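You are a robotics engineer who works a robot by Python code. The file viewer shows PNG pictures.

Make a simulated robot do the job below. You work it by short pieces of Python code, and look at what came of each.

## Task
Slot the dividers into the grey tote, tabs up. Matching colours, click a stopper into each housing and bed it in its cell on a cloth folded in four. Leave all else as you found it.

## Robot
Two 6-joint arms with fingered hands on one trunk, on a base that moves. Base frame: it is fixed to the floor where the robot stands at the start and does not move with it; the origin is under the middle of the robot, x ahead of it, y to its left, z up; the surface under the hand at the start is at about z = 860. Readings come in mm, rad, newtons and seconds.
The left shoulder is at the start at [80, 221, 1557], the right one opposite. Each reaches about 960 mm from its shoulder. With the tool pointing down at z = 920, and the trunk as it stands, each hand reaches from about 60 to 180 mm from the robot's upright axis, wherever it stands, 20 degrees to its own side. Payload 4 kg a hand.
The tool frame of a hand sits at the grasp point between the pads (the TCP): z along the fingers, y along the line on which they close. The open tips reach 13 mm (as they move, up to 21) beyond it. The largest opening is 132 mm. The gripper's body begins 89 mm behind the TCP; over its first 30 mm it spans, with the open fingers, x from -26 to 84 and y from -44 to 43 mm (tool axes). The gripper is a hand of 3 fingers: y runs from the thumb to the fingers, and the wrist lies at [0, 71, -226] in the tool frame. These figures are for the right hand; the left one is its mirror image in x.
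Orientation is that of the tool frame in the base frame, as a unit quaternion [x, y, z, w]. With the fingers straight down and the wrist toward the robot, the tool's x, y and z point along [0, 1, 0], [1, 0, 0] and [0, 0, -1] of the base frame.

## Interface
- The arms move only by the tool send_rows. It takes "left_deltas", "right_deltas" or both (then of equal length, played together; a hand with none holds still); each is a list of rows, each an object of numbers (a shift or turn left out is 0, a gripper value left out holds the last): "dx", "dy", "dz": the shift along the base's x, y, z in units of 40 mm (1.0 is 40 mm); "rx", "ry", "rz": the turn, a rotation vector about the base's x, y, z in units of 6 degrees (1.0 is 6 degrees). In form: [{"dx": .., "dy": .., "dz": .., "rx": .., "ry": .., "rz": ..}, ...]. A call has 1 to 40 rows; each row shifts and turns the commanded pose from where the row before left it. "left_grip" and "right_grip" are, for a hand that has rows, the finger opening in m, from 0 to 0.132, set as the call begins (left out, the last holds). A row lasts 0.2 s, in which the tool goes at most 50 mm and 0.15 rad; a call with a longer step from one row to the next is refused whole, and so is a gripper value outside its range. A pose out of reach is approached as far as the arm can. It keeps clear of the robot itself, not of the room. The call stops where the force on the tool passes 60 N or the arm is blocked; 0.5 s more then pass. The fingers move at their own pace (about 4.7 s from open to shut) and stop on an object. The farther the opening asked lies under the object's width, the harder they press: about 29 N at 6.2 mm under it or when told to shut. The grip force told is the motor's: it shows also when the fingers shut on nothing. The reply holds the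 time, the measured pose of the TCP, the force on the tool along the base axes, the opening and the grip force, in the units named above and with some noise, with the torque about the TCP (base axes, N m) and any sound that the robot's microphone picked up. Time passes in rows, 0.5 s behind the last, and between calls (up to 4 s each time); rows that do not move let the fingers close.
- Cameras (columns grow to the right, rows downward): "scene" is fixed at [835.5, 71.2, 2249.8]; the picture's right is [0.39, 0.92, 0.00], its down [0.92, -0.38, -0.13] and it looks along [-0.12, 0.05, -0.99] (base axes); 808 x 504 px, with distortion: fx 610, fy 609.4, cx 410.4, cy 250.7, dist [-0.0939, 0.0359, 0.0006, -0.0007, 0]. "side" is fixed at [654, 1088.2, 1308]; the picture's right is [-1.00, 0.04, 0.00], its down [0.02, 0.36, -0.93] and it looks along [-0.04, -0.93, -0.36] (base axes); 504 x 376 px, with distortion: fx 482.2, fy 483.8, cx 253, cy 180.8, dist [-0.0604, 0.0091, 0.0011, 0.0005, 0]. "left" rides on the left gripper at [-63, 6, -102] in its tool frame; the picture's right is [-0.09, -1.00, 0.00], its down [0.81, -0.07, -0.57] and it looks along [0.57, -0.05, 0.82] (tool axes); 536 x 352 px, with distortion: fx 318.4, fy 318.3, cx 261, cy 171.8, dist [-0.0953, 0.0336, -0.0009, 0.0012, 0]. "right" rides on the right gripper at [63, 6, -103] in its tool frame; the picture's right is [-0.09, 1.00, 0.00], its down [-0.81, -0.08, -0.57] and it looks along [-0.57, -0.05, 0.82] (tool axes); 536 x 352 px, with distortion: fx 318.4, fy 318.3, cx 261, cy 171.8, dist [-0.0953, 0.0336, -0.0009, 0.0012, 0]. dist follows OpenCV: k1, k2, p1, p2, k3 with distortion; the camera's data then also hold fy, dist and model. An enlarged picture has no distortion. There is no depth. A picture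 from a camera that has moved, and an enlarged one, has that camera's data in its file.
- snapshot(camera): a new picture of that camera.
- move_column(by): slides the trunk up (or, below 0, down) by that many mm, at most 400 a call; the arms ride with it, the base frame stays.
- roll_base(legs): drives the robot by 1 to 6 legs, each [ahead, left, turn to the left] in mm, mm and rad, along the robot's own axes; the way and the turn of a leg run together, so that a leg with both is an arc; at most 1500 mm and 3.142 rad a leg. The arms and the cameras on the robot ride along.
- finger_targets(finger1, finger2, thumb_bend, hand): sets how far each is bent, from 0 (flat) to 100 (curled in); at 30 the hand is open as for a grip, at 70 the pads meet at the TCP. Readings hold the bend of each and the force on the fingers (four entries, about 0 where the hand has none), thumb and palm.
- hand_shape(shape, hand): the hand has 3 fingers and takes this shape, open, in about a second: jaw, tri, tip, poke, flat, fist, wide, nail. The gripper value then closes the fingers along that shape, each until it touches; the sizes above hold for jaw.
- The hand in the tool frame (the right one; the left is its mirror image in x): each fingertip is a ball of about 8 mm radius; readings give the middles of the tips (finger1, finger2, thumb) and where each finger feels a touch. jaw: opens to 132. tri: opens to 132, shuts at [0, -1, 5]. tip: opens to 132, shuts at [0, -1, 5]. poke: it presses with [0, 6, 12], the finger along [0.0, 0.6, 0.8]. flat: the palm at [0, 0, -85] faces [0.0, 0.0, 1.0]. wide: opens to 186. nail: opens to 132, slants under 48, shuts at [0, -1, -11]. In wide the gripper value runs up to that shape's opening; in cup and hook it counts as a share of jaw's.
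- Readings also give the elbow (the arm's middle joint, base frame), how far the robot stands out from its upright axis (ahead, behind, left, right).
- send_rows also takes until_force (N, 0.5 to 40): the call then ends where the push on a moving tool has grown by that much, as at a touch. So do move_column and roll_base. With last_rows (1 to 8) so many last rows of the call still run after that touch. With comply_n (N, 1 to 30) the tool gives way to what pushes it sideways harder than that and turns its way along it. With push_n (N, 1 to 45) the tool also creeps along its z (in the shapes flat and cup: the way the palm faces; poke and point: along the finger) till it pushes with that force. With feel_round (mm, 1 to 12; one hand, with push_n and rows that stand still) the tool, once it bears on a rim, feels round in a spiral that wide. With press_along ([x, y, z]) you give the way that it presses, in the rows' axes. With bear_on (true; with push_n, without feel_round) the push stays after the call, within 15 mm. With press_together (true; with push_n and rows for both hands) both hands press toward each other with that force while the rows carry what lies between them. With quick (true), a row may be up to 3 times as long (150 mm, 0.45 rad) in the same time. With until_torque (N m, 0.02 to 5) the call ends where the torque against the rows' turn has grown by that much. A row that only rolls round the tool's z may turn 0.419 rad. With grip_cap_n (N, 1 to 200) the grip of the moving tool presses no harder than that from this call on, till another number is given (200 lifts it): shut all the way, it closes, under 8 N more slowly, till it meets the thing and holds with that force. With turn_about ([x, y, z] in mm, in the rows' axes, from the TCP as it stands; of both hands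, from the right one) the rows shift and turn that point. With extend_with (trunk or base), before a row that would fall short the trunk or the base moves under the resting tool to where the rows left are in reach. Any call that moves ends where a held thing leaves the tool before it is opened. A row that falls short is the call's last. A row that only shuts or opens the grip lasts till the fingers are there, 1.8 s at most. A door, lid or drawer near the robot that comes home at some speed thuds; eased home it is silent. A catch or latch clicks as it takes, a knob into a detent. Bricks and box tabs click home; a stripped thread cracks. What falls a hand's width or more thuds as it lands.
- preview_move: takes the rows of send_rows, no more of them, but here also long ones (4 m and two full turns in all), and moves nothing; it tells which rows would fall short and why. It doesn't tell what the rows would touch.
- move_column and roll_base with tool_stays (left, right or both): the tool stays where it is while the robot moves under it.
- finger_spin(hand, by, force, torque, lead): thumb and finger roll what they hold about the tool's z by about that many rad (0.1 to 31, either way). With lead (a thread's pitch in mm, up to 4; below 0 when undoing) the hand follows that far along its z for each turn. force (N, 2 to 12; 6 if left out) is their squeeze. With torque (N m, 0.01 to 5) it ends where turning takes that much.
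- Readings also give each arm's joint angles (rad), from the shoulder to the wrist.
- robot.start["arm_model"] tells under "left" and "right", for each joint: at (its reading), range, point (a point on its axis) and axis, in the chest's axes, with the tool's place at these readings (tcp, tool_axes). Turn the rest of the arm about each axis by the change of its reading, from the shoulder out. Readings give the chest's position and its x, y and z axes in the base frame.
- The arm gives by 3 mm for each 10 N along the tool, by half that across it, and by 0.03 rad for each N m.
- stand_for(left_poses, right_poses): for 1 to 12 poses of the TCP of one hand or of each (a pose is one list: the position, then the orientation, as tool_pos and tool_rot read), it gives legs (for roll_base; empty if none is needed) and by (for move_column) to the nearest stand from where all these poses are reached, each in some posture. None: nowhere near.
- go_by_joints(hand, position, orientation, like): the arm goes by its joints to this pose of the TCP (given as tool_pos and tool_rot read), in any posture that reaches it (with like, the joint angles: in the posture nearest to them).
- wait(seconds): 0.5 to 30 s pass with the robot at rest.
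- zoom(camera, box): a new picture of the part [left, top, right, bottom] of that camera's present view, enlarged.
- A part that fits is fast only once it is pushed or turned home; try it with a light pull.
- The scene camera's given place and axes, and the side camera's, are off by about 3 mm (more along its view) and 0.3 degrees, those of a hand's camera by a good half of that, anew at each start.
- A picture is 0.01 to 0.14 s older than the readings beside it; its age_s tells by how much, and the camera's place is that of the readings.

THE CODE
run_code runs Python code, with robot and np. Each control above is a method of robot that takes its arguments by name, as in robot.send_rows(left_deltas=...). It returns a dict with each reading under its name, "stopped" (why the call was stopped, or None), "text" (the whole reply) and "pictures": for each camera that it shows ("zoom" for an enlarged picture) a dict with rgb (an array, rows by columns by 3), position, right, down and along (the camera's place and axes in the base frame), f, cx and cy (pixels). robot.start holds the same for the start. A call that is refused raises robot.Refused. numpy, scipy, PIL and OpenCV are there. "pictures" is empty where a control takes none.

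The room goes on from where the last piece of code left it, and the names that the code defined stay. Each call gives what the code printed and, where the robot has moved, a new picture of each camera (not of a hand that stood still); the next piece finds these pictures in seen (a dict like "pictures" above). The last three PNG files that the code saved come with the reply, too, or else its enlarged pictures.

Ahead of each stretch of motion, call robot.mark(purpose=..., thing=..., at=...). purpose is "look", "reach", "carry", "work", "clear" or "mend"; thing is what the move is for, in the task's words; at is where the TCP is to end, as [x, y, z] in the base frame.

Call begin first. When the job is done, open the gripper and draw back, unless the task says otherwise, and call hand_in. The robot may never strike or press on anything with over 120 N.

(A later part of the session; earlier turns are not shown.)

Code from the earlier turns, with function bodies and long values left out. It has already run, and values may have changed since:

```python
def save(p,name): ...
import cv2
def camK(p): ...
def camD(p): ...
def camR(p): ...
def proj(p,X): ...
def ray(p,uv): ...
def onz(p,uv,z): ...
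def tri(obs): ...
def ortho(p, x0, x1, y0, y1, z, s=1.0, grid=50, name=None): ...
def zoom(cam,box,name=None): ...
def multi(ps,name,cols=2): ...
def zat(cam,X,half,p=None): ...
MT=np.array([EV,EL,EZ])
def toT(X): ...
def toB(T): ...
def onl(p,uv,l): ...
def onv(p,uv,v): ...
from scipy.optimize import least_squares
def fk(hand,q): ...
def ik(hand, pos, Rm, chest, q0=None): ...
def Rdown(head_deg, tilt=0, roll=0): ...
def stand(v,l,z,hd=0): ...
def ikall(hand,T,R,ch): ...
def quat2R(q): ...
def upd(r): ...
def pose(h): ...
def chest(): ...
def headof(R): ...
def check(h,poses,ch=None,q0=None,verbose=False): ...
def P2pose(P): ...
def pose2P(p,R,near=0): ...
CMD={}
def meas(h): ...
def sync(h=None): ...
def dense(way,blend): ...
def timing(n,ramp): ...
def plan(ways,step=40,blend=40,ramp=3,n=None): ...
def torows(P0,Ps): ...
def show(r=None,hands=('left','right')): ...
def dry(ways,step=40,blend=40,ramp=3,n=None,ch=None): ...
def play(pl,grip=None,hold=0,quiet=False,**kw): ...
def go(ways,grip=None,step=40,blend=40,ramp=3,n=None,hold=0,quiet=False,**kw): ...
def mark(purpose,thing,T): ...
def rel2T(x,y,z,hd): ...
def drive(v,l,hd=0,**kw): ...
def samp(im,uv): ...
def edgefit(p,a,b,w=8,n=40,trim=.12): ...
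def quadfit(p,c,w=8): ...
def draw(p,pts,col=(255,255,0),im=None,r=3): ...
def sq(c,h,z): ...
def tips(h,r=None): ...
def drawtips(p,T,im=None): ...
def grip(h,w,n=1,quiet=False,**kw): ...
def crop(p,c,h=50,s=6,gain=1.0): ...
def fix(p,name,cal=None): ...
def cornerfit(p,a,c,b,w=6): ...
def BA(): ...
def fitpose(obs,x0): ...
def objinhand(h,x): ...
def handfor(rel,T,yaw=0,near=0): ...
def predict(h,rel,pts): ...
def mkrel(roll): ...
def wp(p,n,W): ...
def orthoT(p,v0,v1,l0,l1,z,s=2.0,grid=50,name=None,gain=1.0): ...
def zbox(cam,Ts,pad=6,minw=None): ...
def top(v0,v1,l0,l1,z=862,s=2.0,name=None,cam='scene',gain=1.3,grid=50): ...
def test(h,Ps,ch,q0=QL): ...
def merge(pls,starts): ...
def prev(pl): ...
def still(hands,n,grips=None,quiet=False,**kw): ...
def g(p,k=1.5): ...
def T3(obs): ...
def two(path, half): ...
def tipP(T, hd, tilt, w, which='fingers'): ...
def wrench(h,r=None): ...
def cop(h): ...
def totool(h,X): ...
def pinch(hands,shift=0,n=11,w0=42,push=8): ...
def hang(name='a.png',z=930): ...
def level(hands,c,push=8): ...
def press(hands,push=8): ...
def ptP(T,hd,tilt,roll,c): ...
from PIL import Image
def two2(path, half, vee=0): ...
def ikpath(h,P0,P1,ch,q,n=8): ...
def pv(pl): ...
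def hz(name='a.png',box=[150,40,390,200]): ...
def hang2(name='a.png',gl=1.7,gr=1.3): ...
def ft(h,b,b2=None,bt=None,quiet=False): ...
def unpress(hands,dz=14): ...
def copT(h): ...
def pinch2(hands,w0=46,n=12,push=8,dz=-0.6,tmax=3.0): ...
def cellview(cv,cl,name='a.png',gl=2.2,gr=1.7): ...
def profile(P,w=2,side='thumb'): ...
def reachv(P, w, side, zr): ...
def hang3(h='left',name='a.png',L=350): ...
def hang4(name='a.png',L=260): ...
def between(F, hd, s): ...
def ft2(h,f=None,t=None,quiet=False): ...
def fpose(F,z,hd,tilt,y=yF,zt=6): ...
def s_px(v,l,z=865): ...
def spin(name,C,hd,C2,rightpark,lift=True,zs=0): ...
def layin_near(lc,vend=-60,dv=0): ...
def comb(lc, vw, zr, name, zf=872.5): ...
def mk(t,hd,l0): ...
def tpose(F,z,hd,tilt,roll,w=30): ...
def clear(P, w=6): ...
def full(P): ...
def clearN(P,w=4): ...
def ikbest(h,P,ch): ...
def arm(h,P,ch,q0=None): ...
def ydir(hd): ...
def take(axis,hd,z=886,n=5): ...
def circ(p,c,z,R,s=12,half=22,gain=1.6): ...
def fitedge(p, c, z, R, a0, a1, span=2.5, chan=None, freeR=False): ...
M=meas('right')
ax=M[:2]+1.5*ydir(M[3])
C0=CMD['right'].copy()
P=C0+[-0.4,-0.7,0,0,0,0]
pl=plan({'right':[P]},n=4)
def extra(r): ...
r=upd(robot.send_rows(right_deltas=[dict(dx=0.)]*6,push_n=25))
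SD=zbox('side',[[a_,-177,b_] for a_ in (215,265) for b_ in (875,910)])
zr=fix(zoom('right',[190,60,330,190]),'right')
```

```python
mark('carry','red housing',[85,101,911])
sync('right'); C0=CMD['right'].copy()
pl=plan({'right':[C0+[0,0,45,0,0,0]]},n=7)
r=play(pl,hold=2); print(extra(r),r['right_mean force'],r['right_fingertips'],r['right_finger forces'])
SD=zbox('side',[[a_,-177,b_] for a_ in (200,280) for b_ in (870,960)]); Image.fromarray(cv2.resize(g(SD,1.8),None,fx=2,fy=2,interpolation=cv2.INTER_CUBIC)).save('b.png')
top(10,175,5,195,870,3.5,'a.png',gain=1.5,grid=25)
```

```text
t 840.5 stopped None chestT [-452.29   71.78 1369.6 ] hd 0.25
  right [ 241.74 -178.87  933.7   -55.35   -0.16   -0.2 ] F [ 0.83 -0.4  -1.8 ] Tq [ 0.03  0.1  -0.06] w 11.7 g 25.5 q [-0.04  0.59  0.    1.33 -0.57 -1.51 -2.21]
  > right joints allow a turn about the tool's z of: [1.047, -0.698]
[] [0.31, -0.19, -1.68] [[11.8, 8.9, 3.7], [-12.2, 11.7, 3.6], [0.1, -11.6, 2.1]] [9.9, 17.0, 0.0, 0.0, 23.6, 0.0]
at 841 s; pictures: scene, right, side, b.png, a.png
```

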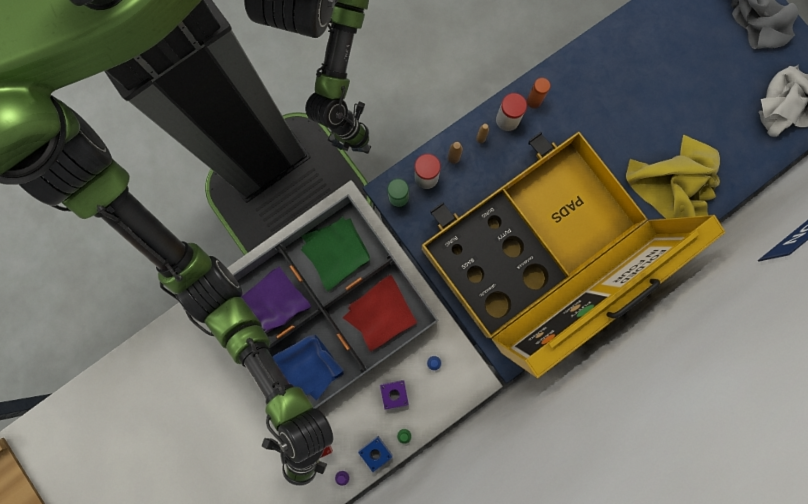

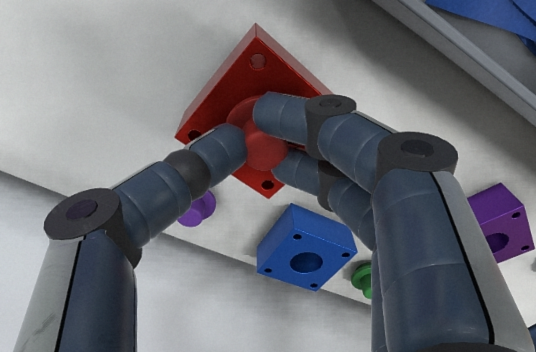

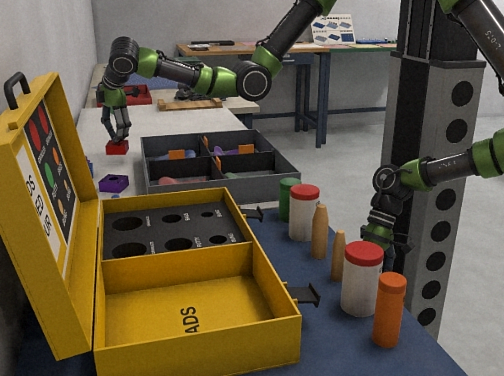

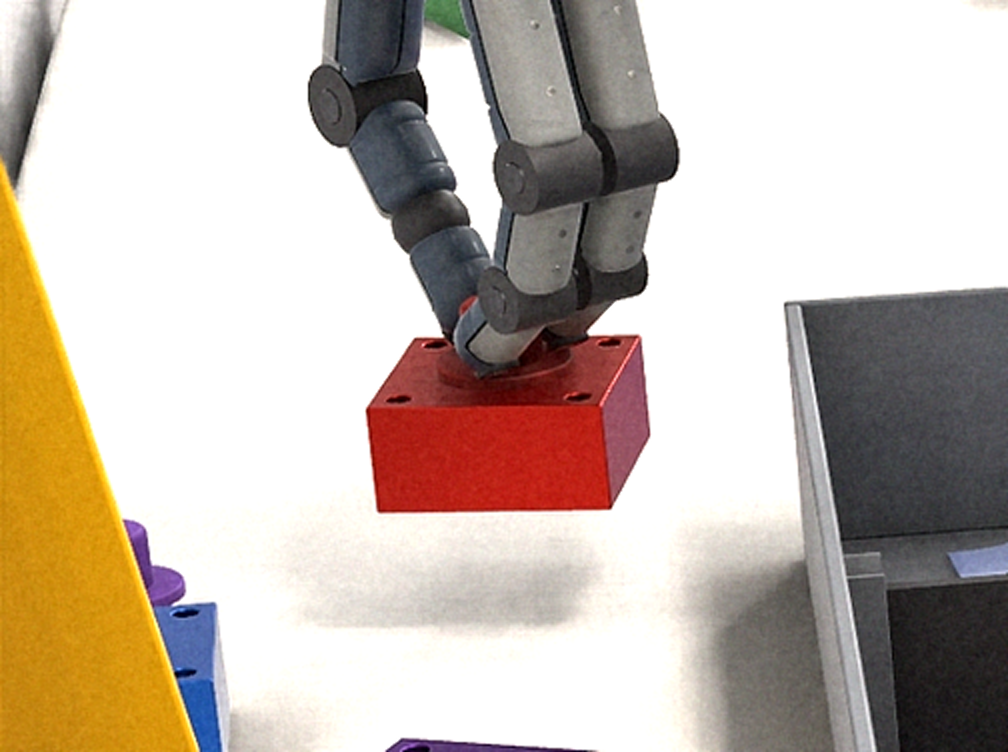

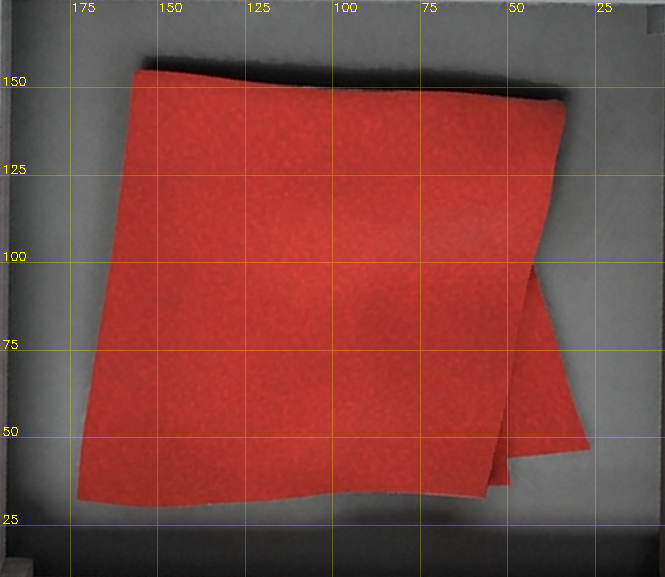

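```python
sync('right'); C0=CMD['right'].copy(); hd=-46
P=np.r_[np.array([87,103])-1.8*ydir(hd),920,hd,0,0]
pl=plan({'right':[C0+[0,0,50,0,0,0],[170,-50,1000,-50,0,0],np.r_[P[:2],992,hd,0,0],P]},step=26,blend=30)
print(np.round(pl['right'][:,:3]))
if prev(pl):
    r=play(pl,hold=1)
    r=upd(robot.send_rows(right_deltas=[dict(dx=0.)]*6,push_n=4)); sync('right'); show(r,['right']); print(extra(r),r['right_mean force'])
    zr=robot.snapshot(camera='right')['pictures']['right']
    SD=zbox('side',[[a_,100,b_] for a_ in (20,160) for b_ in (870,960)])
    multi([g(zr,1.7),g(SD,1.8)],'a.png')
```

```text
[[ 242. -179.  940.]
 [ 242. -179.  952.]
 [ 241. -178.  970.]
 [ 236. -168.  984.]
 [ 224. -147.  988.]
 [ 212. -126.  990.]
 [ 200. -105.  993.]
 [ 189.  -83.  996.]
 [ 177.  -62.  998.]
 [ 165.  -41.  999.]
 [ 153.  -19.  998.]
 [ 142.    3.  997.]
 [ 130.   24.  996.]
 [ 118.   46.  995.]
 [ 107.   68.  994.]
 [  95.   89.  992.]
 [  89.  101.  981.]
 [  88.  102.  957.]
 [  88.  102.  938.]
 [  88.  102.  926.]
 [  88.  102.  920.]]
right rows 21 ik err 0.0 margin 0.08 [-0.63  0.41  0.    1.57 -0.71 -1.8  -1.94]
every row is in reach
t 845.2 stopped None chestT [-452.86   72.84 1369.6 ] hd 0.25
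  right [ 88.85 102.46 920.4  -46.02  -0.26  -0.01] F [-0.06 -1.12 -1.5 ] Tq [ 0.17 -0.06 -0.02] w 11.7 g 24.7 q [-0.62  0.41  0.    1.59 -0.71 -1.81 -1.95]
  > right joints allow a turn about the tool's z of: [0.349, -1.047]
t 846.9 stopped None chestT [-452.96   72.86 1369.6 ] hd 0.25
  right [ 88.32 101.97 911.2  -46.02  -0.26  -0.01] F [-0.16 -0.68 -1.5 ] Tq [ 0.11 -0.05 -0.01] w 11.7 g 25.5 q [-0.62  0.4   0.    1.58 -0.7  -1.79 -1.94]
  > right joints allow a turn about the tool's z of: [0.349, -1.047]
[] [0.16, -0.67, -1.41]
at 847 s; pictures: scene, right, side, a.png
```

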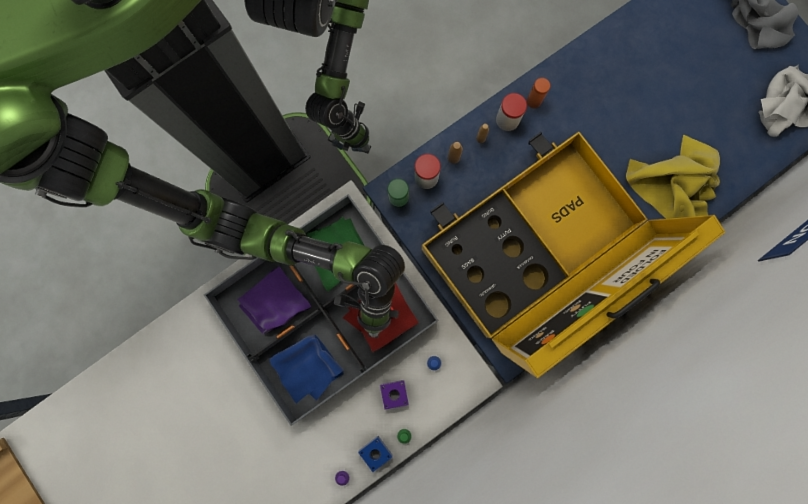

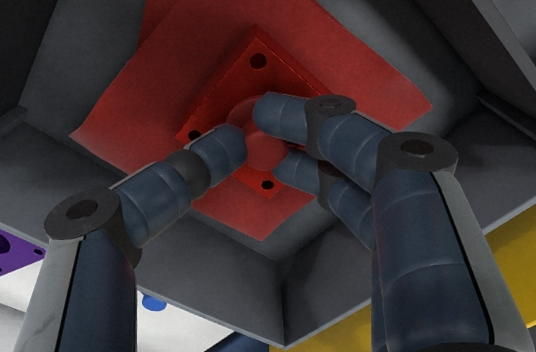

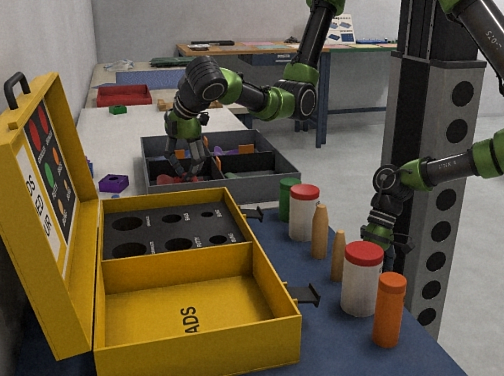

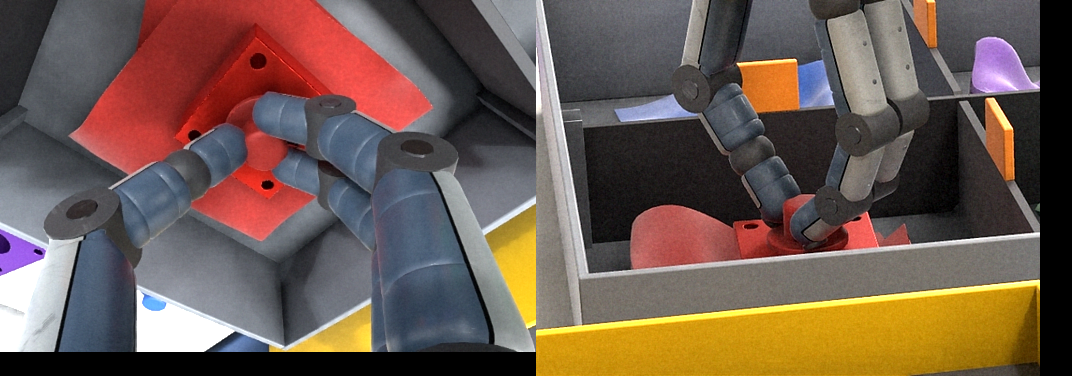

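```python
r=upd(robot.send_rows(right_deltas=[dict(dx=0.)]*5,push_n=5)); sync('right'); show(r,['right']); print(extra(r),r['right_mean force'])
```

```text
t 848.0 stopped None chestT [-453.44   72.56 1369.7 ] hd 0.24
  right [ 88.49 102.24 908.6  -46.02  -0.3   -0.16] F [ 0.12 -1.67  4.2 ] Tq [ 0.2  -0.08 -0.02] w 11.7 g 24.9 q [-0.62  0.4   0.    1.57 -0.7  -1.78 -1.93]
  > right joints allow a turn about the tool's z of: [0.349, -1.047]
[] [0.25, -0.98, 1.07]
at 848 s; pictures: scene, side
```

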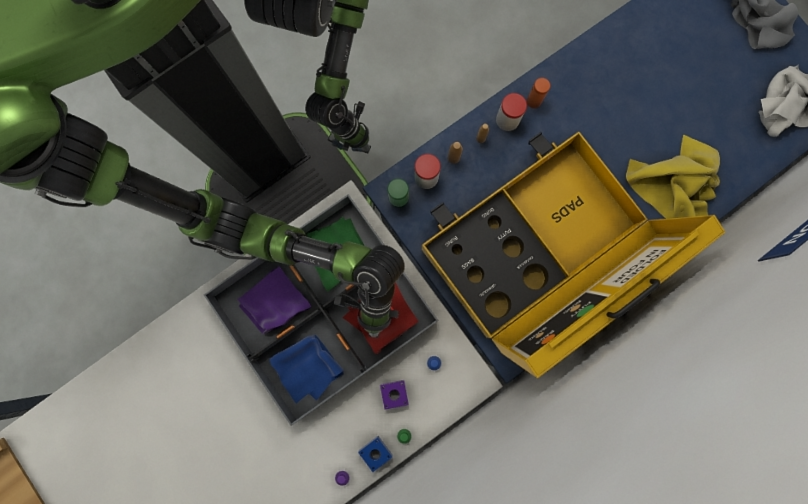

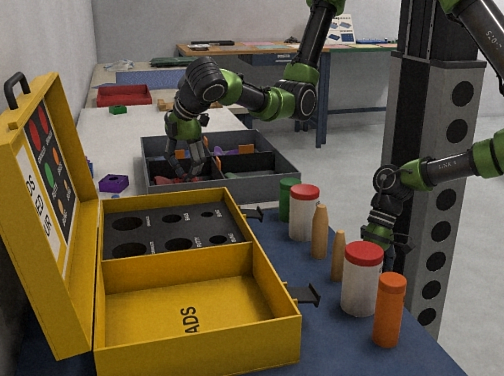

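```python
def letgo(ways,name,nxt,w=28,step=26):
    sync('right'); C0=CMD['right'].copy()
    mark('clear',name,C0[:3]+[0,0,55])
    pl={'right':np.array([C0+[0,0,d,0,0,0] for d in (1.2,1.8,2.2,4)])}
    r=play(pl,grip={'right':w},quiet=True); print('open',r['right_width'],r['stopped'],meas('right'))
    if r['stopped'] or r['right_width']<w-6: return None
    CMD['right'][2]=meas('right')[2]
    pl=plan({'right':[C0+[0,0,62,0,0,0]]+ways},step=step,blend=26)
    ok,t=pv(pl)
    if not ok: print(t); return None
    mark('reach',nxt,np.r_[pl['right'][-1][:2],886])
    r=play(pl,hold=1); print(extra(r)); return r
def knob(c0,name='a.png'):
    M=meas('right')
    zr=zbox('right',[[c0[0]+a,c0[1]+b,z] for a in (-25,25) for b in (-25,25) for z in (865,890)])
    cam=toT(zr['position']); a=np.degrees(np.arctan2(c0[1]-cam[1],c0[0]-cam[0]))
    f1=fitedge(zr,c0,870.5,15.8,a+95,a+265,span=3.5); f1=fitedge(zr,f1[0],870.5,15.8,a+95,a+265,span=1.5)
    print('flange',f1)
    multi([circ(zr,f1[0],870.5,15.8),circ(zr,f1[0],885.3,9.0)],name); return f1[0]
hd=-28
r=letgo([[200,128,970,-32,0,0],np.r_[np.array([249.5,134])-2*ydir(hd),955,hd,0,0],np.r_[np.array([249.5,134])-2*ydir(hd),916,hd,0,0]],'red housing','blue stopper')
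if r is not None: kb=knob((249.5,134))
```

```text
open 29.2 None [ 87.98 102.26 910.2  -46.02  -0.26  -0.01]
t 852.7 stopped None chestT [-452.4    73.04 1369.6 ] hd 0.25
  right [251.82 133.13 916.3  -27.79   0.09   0.07] F [ 0.01 -0.41  0.3 ] Tq [ 0.05 -0.03 -0.01] w 28.5 g 0.0 q [-0.51  0.81  0.    0.87 -0.59 -1.31 -2.1 ]
  > right joints allow a turn about the tool's z of: [0.524, -0.698]
[]
flange (array([249.8 , 133.44]), 0.01)
at 853 s; pictures: scene, right, side, a.png
```

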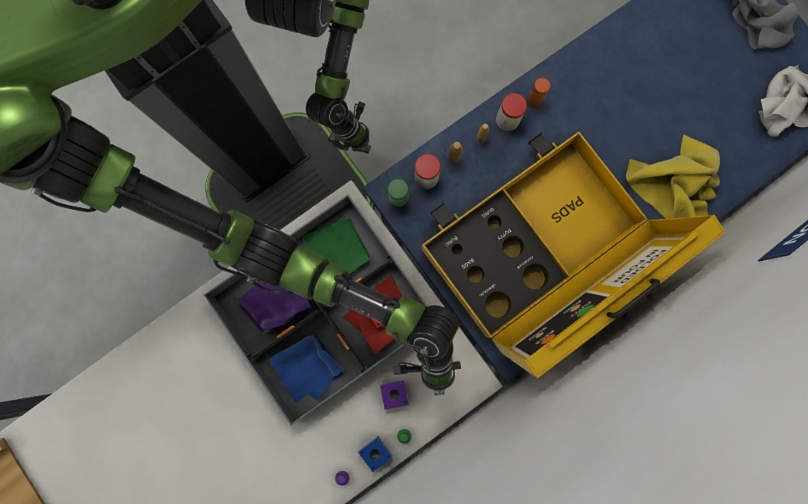

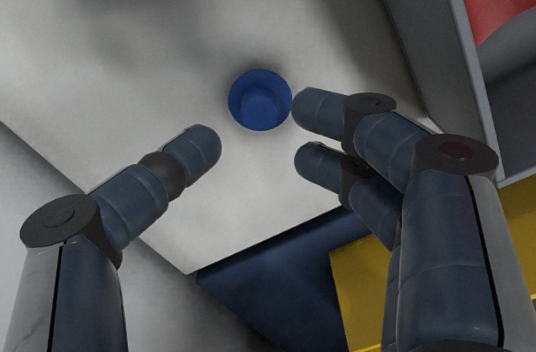

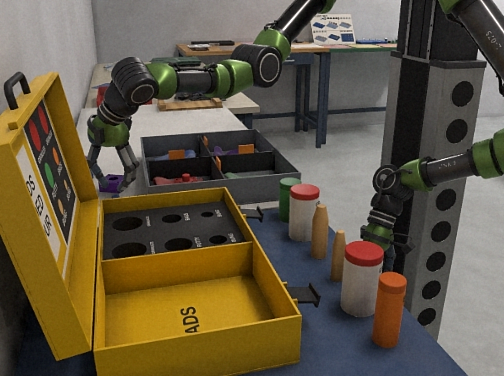

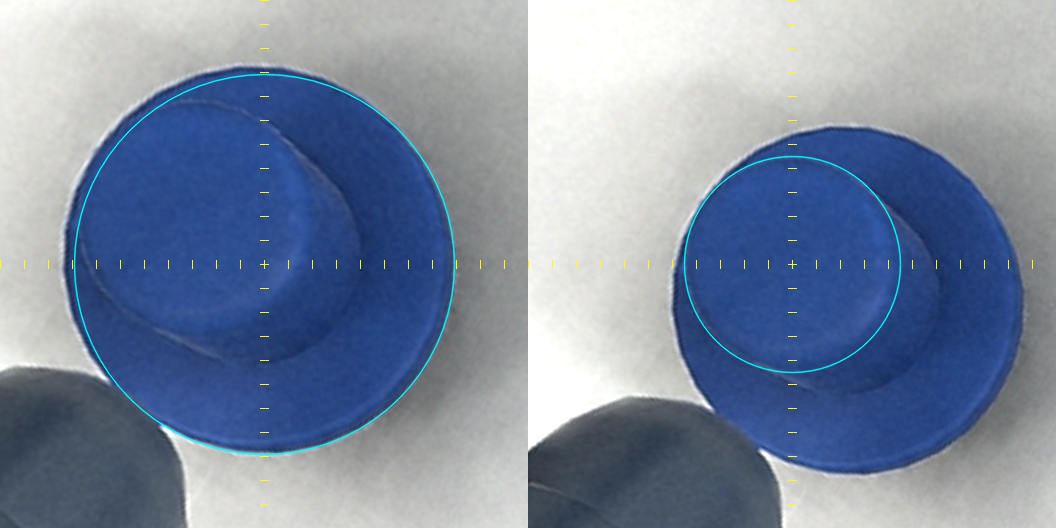

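```python
r=take(kb,-28)
print(r['right_width'],r['right_touch'])
def hover(Hc,hd,name,via=None,zc=942):
    P=np.r_[np.array(Hc)-2.0*ydir(hd),926,hd,0,0]
    mark('carry',name,np.r_[P[:2],903])
    C0=CMD['right'].copy()
    ways=[C0+[0,0,zc-886-8,0,0,0]]+(via or [np.r_[(C0[:2]+P[:2])/2,zc+4,(hd+C0[3])/2,0,0]])+[P+[0,0,12,0,0,0],P]
    pl=plan({'right':ways},step=24,blend=18)
    ok,t=pv(pl)
    if not ok: print(t); return None
    r=play(pl,hold=1); print(extra(r),r['right_fingertips'],r['right_touch']); return r
def align(Hc,gain=1.8):
    M=meas('right'); ax=M[:2]+2.0*ydir(M[3])
    zr=fix(zoom('right',[150,10,380,190]),'right')
    cam=toT(zr['position']); a=np.degrees(np.arctan2(cam[1]-Hc[1],cam[0]-Hc[0]))
    h=fitedge(zr,Hc,886.5,12,a-42,a+70,span=2.5); h=fitedge(zr,h[0],886.5,12,a-42,a+70,span=1.2)
    k=fitedge(zr,ax,M[2]-0.5,9.2,a-225,a-70,span=2.0)
    f=fitedge(zr,k[0],M[2]-15.5,15.8,a-5,a+58,span=1.5)
    print('tcp',M,'hole',h,'knob',k,'flange',f)
    SD=zbox('side',[[Hc[0]+a_,Hc[1],b_] for a_ in (-40,40) for b_ in (860,930)])
    multi([circ(zr,h[0],886.5,[12,28.9],s=7,half=38,gain=gain),circ(zr,k[0],M[2]-0.5,9.2,gain=gain),circ(zr,k[0],M[2]-15.5,15.8,gain=gain),g(SD,1.6)],'a.png')
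    return h[0],k[0],f[0]
if r['right_width']>8:
    r=hover((333.3,-87.3),-48,'blue stopper')
    if r is not None: hh,kk,ff=align((333.3,-87.3))
```

```text
at [251.78 132.52 885.6  -27.95   0.09   0.07] None [ 0.01 -0.41  0.  ]
t 856.1 stopped None chestT [-452.4    73.04 1369.6 ] hd 0.25
  right [251.8  132.62 885.5  -27.79   0.09   0.07] F [-0.19 -0.37 -0.1 ] Tq [ 0.03 -0.07 -0.01] w 9.0 g 14.3 q [-0.51  0.82  0.    0.78 -0.61 -1.23 -2.04]
  > right joints allow a turn about the tool's z of: [0.349, -0.698]
  tips [[12.4, 10.9, 3.0], [-12.1, 12.9, 5.1], [-0.1, -12.6, 4.0]] ff [4.6, 6.9, 0.0, 0.0, 10.2, 0.0]
9.0 [[7.1, 8.2, 5.8], [-7.1, 10.3, 6.6], [-0.9, -10.4, 10.5]]
t 859.9 stopped None chestT [-451.86   72.29 1369.6 ] hd 0.25
  right [335.27 -88.81 926.3  -47.97   0.3    0.42] F [-0.58 -0.27  0.8 ] Tq [ 0.06 -0.11  0.01] w 9.4 g 17.6 q [-0.17  0.95  0.    0.65 -0.62 -1.24 -2.04]
  > right joints allow a turn about the tool's z of: [0.175, -0.698]
[] [[12.1, 10.3, 3.8], [-12.1, 12.9, 5.1], [0.0, -11.9, 3.5]] [[7.2, 7.5, 5.2], [-7.5, 9.9, 8.5], [-0.6, -10.5, 10.5]]
tcp [335.27 -88.81 926.3  -47.97   0.3    0.42] hole (array([333.64, -87.58]), 0.05) knob (array([332.75, -86.67]), 0.17) flange (array([332.76, -86.95]), 0.04)
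at 860 s; pictures: scene, right, side, a.png
```

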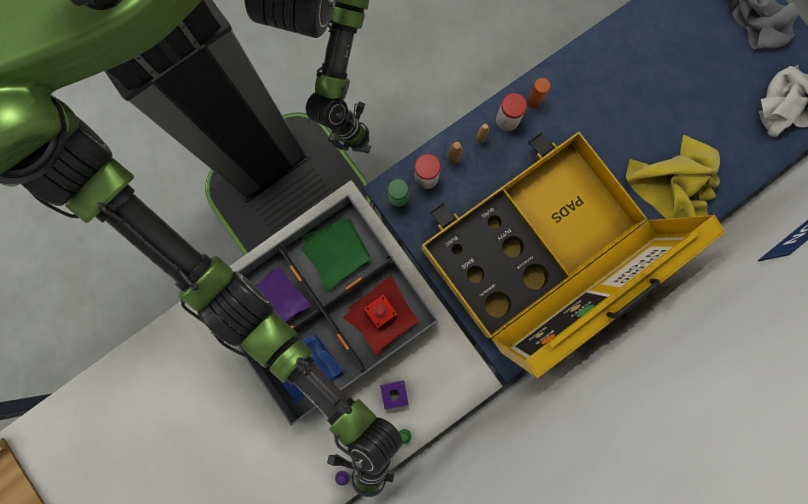

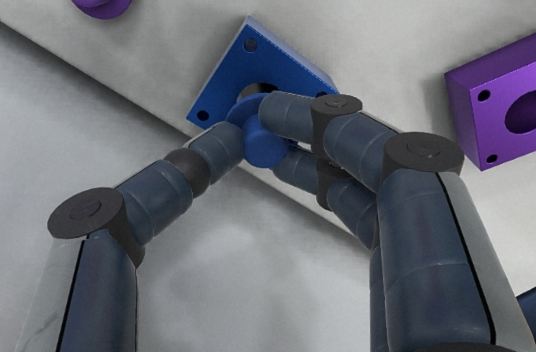

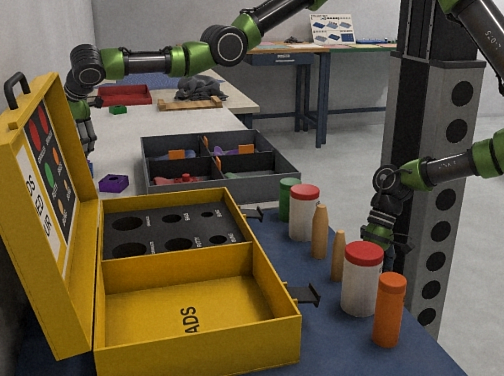

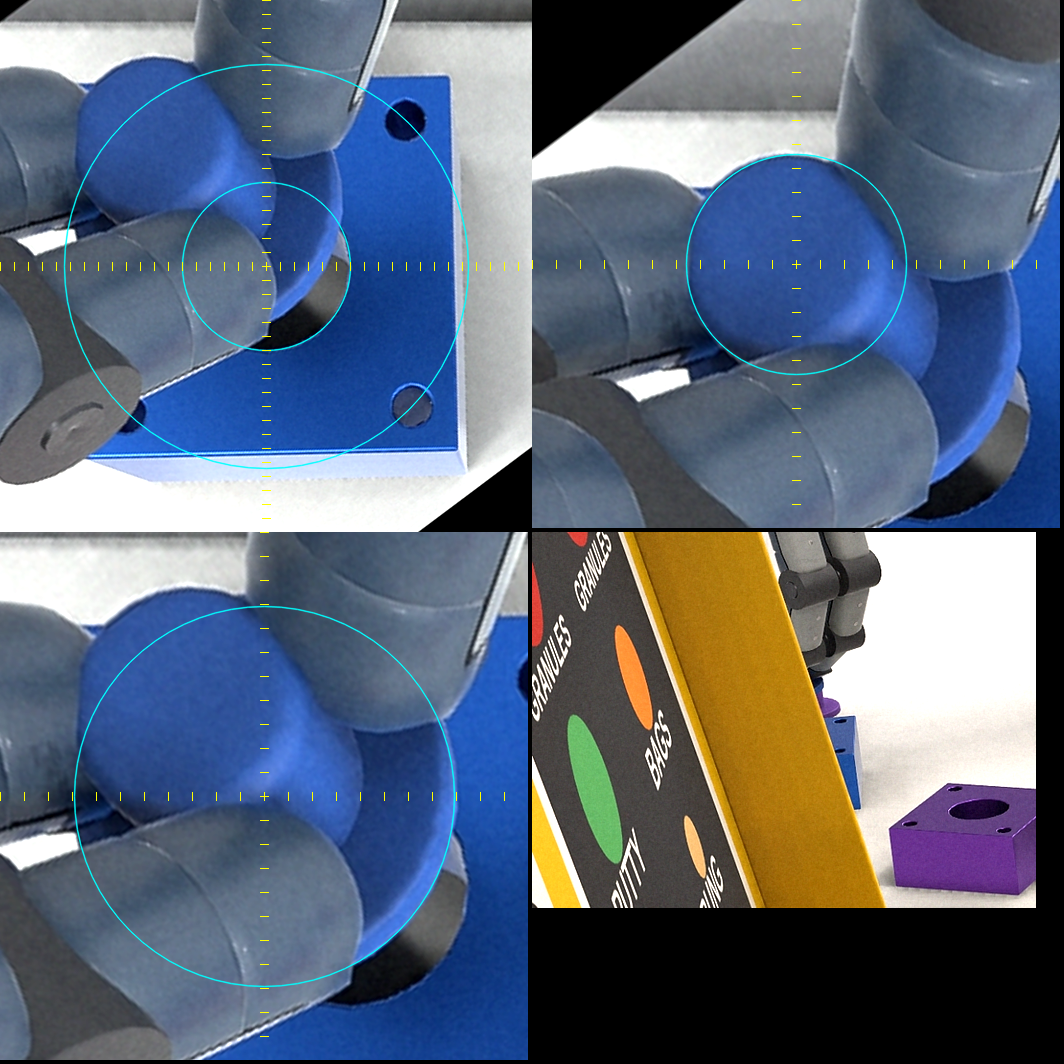

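```python
def insert(d,name,push=25):
    M=meas('right'); C0=CMD['right'].copy(); dz=C0[2]-M[2]
    mark('work',name,np.r_[M[:2]+d,902.5])
    rows=[C0+np.r_[np.array(d)*k,z+dz-C0[2],0,0,0] for k,z in ((.5,922),(1,917.5),(1,914),(1,911.5),(1,909.5),(1,907.5),(1,905.5),(1,904))]
    r=play({'right':np.array(rows)},until_force=6,quiet=True)
    M=meas('right'); print('in',M,r['stopped'],np.array(r['right_contact_force'])@MT.T,extra(r))
    if M[2]>906.5: return r
    r=upd(robot.send_rows(right_deltas=[dict(dx=0.)]*6,push_n=push)); sync('right')
    show(r,['right']); print(extra(r)); return r
r=insert(hh-(kk+ff)/2,'blue stopper')
zr=fix(zoom('right',[160,10,360,210]),'right')
Image.fromarray(cv2.resize(g(zr,1.8),None,fx=1.5,fy=1.5,interpolation=cv2.INTER_CUBIC)).save('a.png')
top(10,175,-195,5,870,3.5,'b.png',gain=1.5,grid=25)
```

```text
in [335.79 -89.65 904.7  -47.81   0.1    0.05] None [ 0.01 -0.41  1.7 ] []
t 863.2 stopped None chestT [-457.59   72.82 1369.8 ] hd 0.24
  right [336.01 -89.6  902.1  -47.81   0.21  -0.15] F [-8.25 -1.45 23.2 ] Tq [0.27 0.08 0.03] w 10.1 g 25.4 q [-0.16  1.    0.    0.46 -0.64 -1.12 -1.96]
  > right joints allow a turn about the tool's z of: [0.0, -0.698]
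  > heard: snap
['heard: snap']
at 863 s; pictures: scene, right, side, a.png, b.png
```

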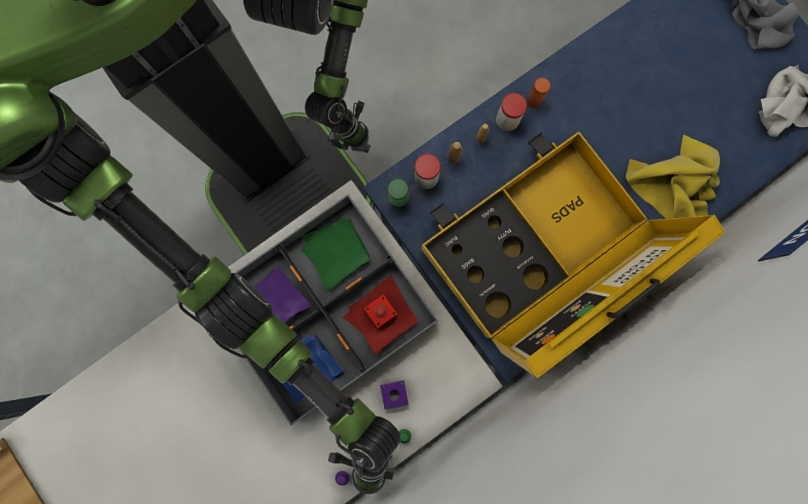

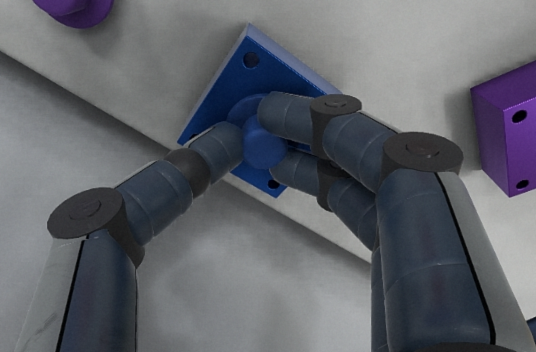

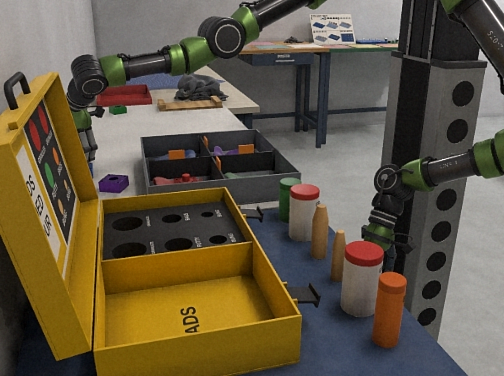

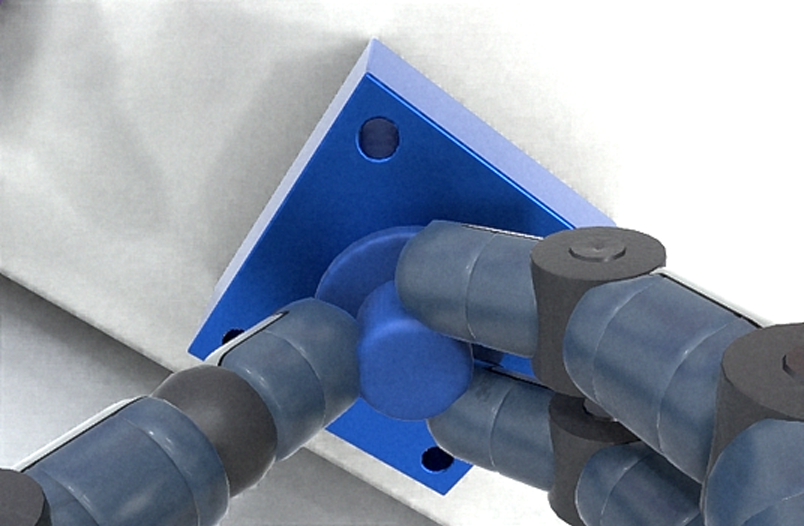

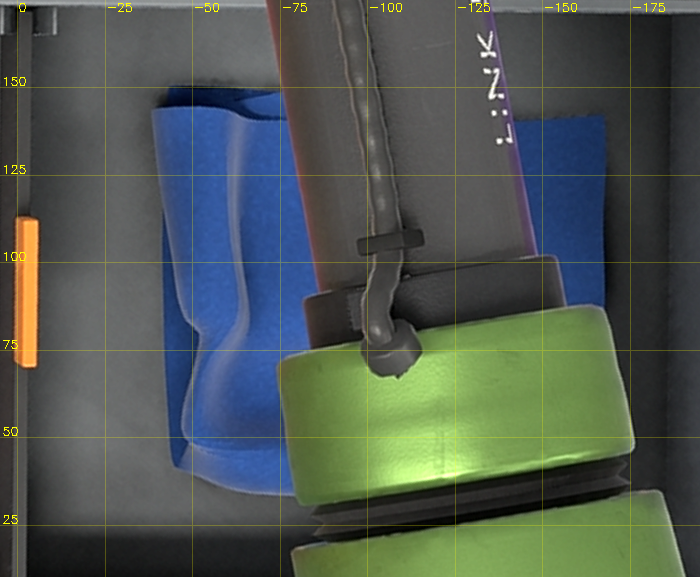

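```python
def pull(name,dest,dv=0):
    mark('carry',name,np.r_[dest,909])
    sync('right'); C0=CMD['right'].copy()
    pl=plan({'right':[C0+[dv,0,45,0,0,0]]},n=6)
    r=play(pl,hold=2,quiet=True); sync('right'); print('lifted',meas('right'),r['stopped'],extra(r),r['right_mean force'],r['right_width'])
    return r
def bed(dest,hd,via,step=26):
    P=np.r_[np.array(dest)-2.4*ydir(hd),913.5,hd,0,0]; C0=CMD['right'].copy()
    pl=plan({'right':via+[P]},step=step,blend=28)
    print(np.round(pl['right'][:,:3]).tolist())
    if not prev(pl): return None
    r=play(pl,quiet=True); print(meas('right'),r['stopped'],extra(r))
    if r['stopped']: return r
    r=upd(robot.send_rows(right_deltas=[dict(dx=0.)]*7,push_n=5)); sync('right'); show(r,['right']); print(extra(r),r['right_mean force'])
    return r
r=pull('blue housing',(92,-99))
p=robot.snapshot(camera='right')['pictures']['right']; save(p,'a.png')
print(np.asarray(p['rgb'])[55:75,215:235].mean((0,1)))
```

```text
lifted [336.11 -90.03 933.6  -47.97   0.1    0.05] None [] [-0.36, -0.78, -1.65] 9.8
[ 70.32  82.82 105.72]
at 865 s; pictures: scene, right, side, a.png
```

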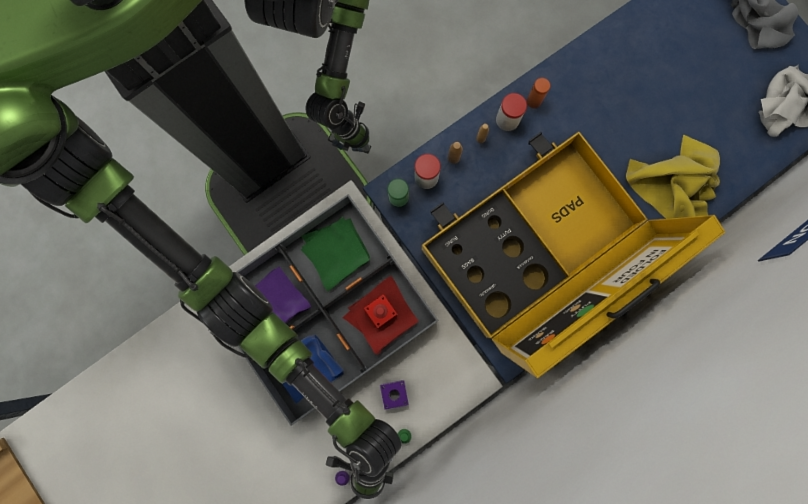

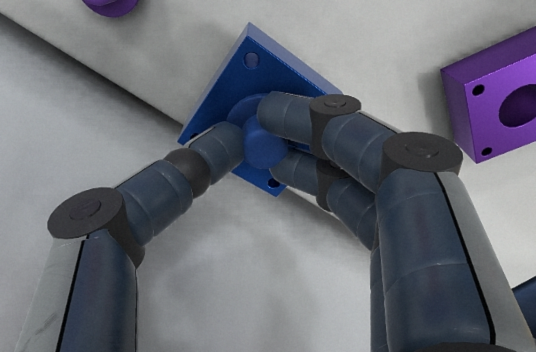

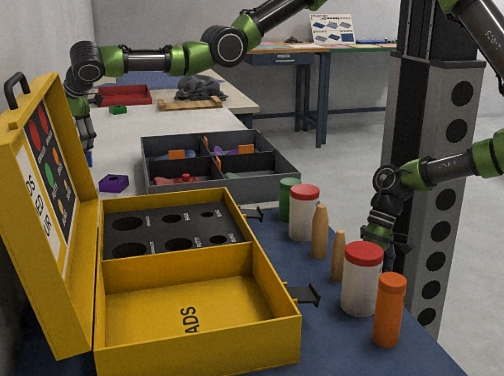

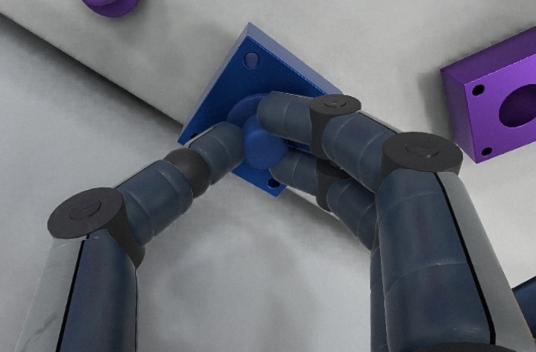

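```python
hd=-49; D=np.array([92,-99.]); Pq=D-2.4*ydir(hd)
r=bed(D,hd,[[290,-93,975,-48,0,0],[200,-97,990,-48,0,0],np.r_[Pq+[6,0],984,hd,0,0],np.r_[Pq,950,hd,0,0]])
zr=robot.snapshot(camera='right')['pictures']['right']
SD=zbox('side',[[a_,-100,b_] for a_ in (20,160) for b_ in (870,960)])
multi([g(zr,1.9),g(SD,1.8)],'a.png')
```

```text
[[331.0, -90.0, 938.0], [322.0, -91.0, 946.0], [308.0, -92.0, 959.0], [289.0, -93.0, 973.0], [265.0, -94.0, 979.0], [240.0, -95.0, 983.0], [216.0, -96.0, 987.0], [191.0, -97.0, 989.0], [166.0, -98.0, 988.0], [141.0, -99.0, 986.0], [116.0, -100.0, 985.0], [99.0, -101.0, 975.0], [94.0, -101.0, 951.0], [94.0, -101.0, 932.0], [94.0, -101.0, 920.0], [94.0, -101.0, 913.0]]
right rows 16 ik err 0.0 margin 0.20 [-0.23  0.21  0.    1.85 -0.61 -1.67 -2.24]
every row is in reach
[  92.92 -100.58  913.9   -48.74    0.2     0.36] None []
t 870.7 stopped None chestT [-454.02   72.29 1369.7 ] hd 0.25
  right [  93.39 -100.79  908.7   -48.74    0.31    0.16] F [-1.4 -0.7  3.9] Tq [ 0.13 -0.06  0.  ] w 9.8 g 24.7 q [-0.23  0.2   0.    1.85 -0.61 -1.66 -2.23]
  > right joints allow a turn about the tool's z of: [0.524, -0.698]
[] [-0.18, -0.71, 0.91]
at 871 s; pictures: scene, right, side, a.png
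```

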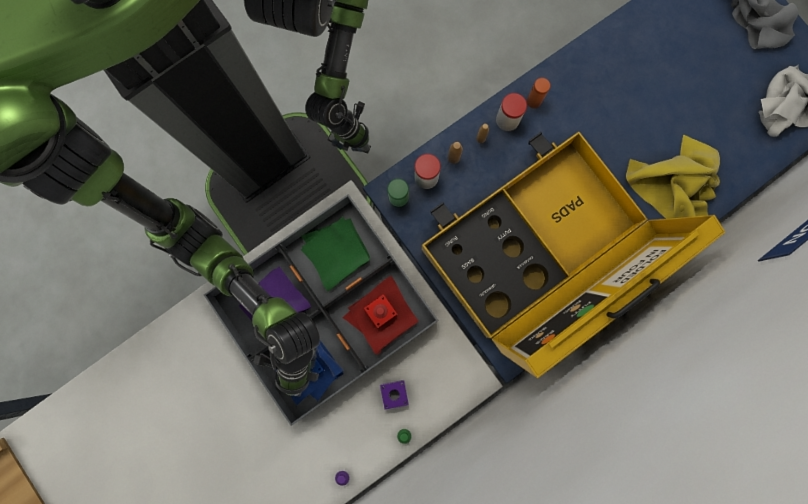

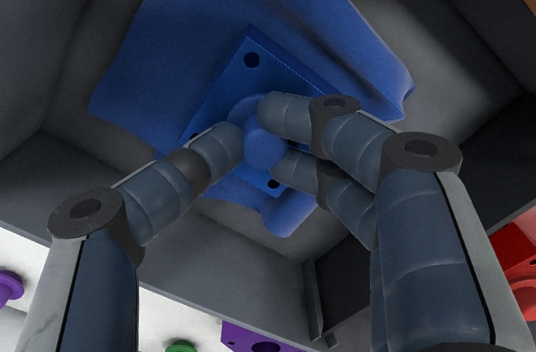

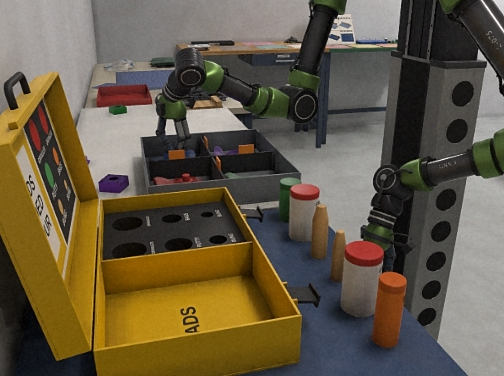

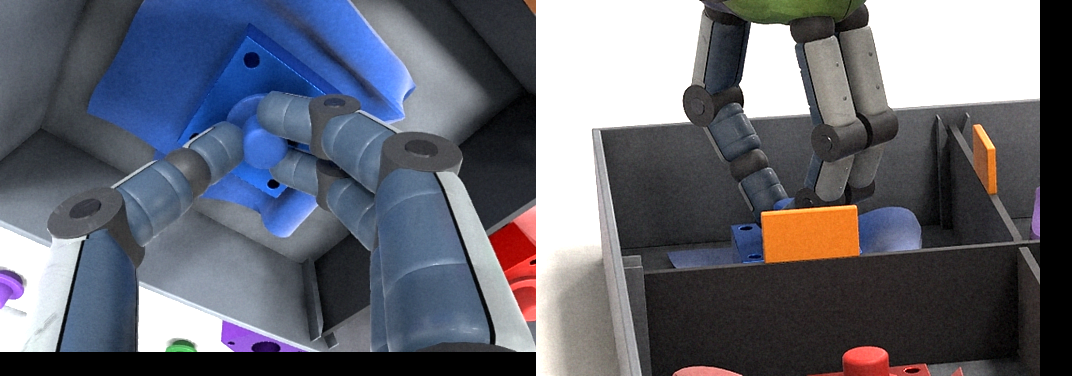

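```python
hd=-48; K=np.array([333.5,-178.5]); Pq=K-2*ydir(hd)
r=letgo([[210,-140,972,-48,0,0],np.r_[Pq-[8,0],952,hd,0,0],np.r_[Pq,916,hd,0,0]],'blue housing','purple stopper')
if r is not None: kb=knob(K)
top(-170,175,-195,195,872,2.4,'b.png',gain=1.5,grid=50)
```

```text
open 28.9 None [  92.88 -100.77  910.4   -48.74    0.2     0.36]
t 876.0 stopped None chestT [-451.88   71.78 1369.6 ] hd 0.25
  right [ 334.73 -180.53  916.2   -48.22    0.      0.  ] F [-0.45 -1.02  1.1 ] Tq [ 0.18 -0.08  0.01] w 28.9 g 0.0 q [-0.03  0.89  0.    0.73 -0.56 -1.19 -2.17]
  > right joints allow a turn about the tool's z of: [0.349, -0.698]
[]
flange (array([ 334.09, -179.11]), 0.08)
at 876 s; pictures: scene, right, side, a.png, b.png
```

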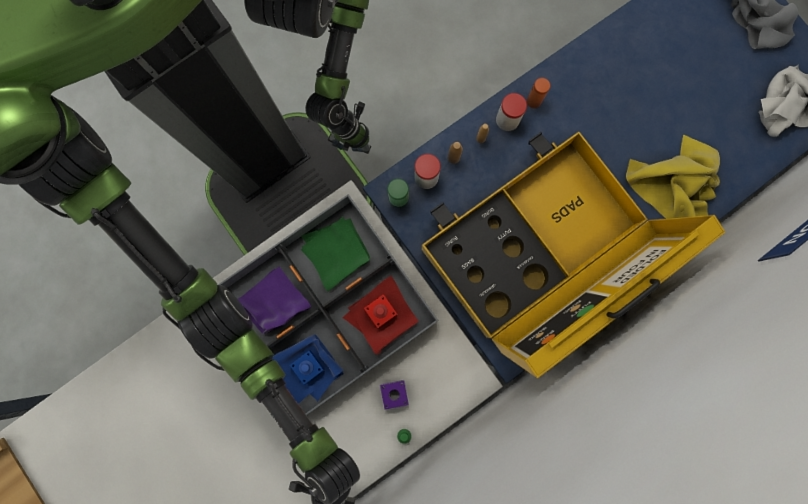

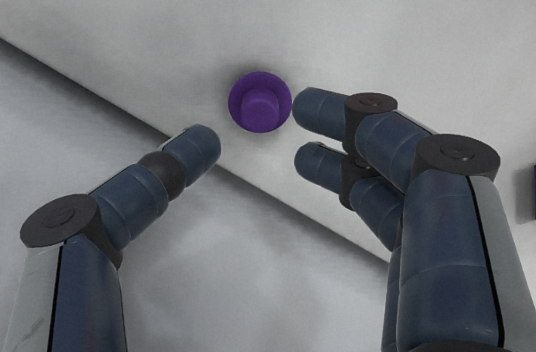

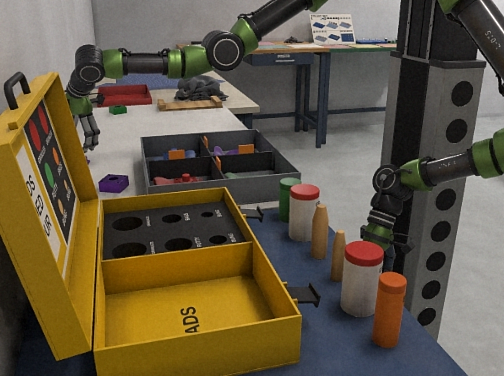

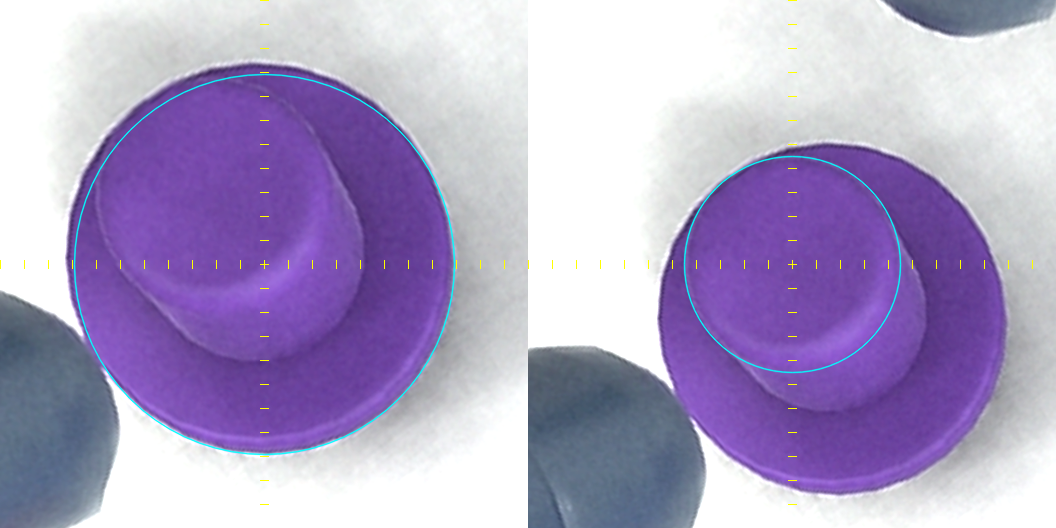

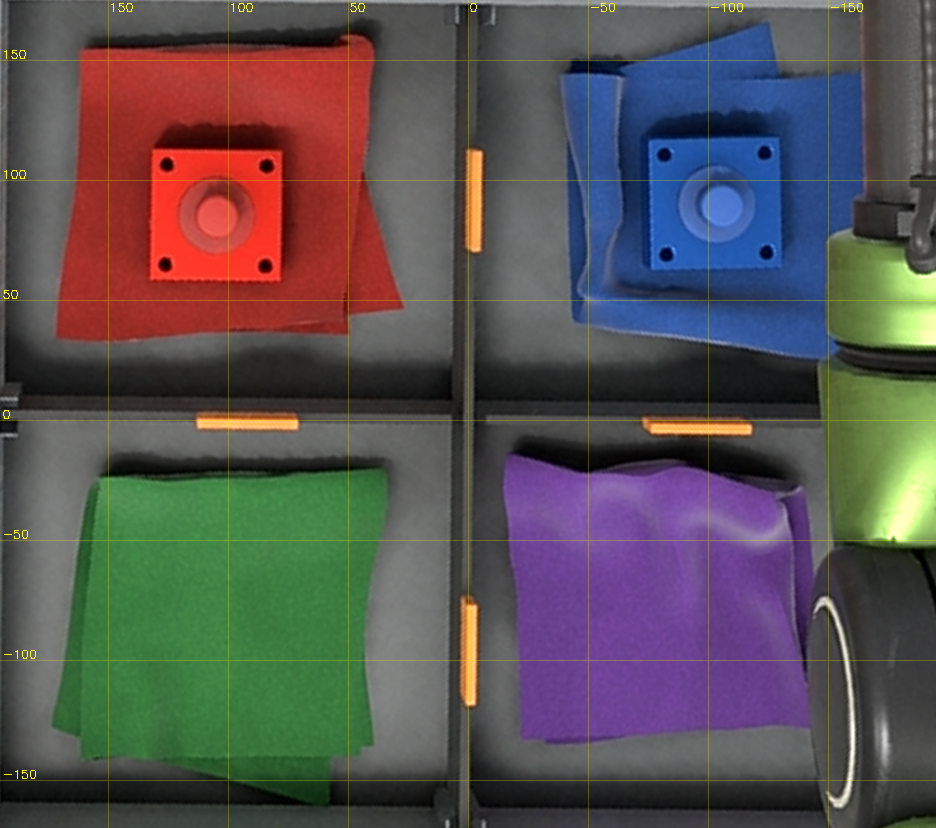

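```python
r=take(kb,-48)
print(r['right_width'],r['right_touch'])
if r['right_width']>7:
    r=hover((253.3,22.0),-54,'purple stopper')
    if r is not None: hh,kk,ff=align((253.3,22.0))
```

```text
at [ 335.37 -180.88  886.6   -48.22    0.05   -0.1 ] None [ 0.69 -0.57  0.3 ]
t 879.8 stopped None chestT [-451.97   71.8  1369.6 ] hd 0.25
  right [ 335.3  -180.76  886.5   -48.22    0.05   -0.1 ] F [ 0.61 -0.45  0.2 ] Tq [0.07 0.08 0.  ] w 9.0 g 22.4 q [-0.03  0.92  0.    0.59 -0.59 -1.09 -2.1 ]
  > right joints allow a turn about the tool's z of: [0.175, -0.698]
  tips [[11.6, 7.6, 3.1], [-12.3, 11.8, 4.8], [-0.5, -11.8, 3.7]] ff [7.6, 12.9, 0.0, 0.0, 18.8, 0.0]
9.0 [[6.1, 6.4, 5.4], [-7.9, 8.2, 5.1], [-0.2, -6.5, 4.1]]
t 883.5 stopped None chestT [-452.4    72.62 1369.6 ] hd 0.25
  right [253.99  20.63 926.4  -53.81  -0.3    0.11] F [ 0.25 -0.26  0.3 ] Tq [ 0.05  0.01 -0.01] w 9.0 g 24.8 q [-0.36  0.75  0.    1.02 -0.67 -1.56 -1.9 ]
  > right joints allow a turn about the tool's z of: [0.873, -1.047]
[] [[11.6, 7.6, 3.1], [-12.3, 11.8, 4.8], [-0.5, -11.8, 3.7]] [[5.9, 5.9, 5.1], [-8.6, 8.0, 4.9], [0.1, -6.7, 4.1]]
tcp [253.99  20.63 926.4  -53.81  -0.3    0.11] hole (array([253.49,  22.2 ]), 0.07) knob (array([252.3 ,  21.41]), 0.55) flange (array([252.22,  21.79]), 0.05)
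at 883 s; pictures: scene, right, side, a.png
```

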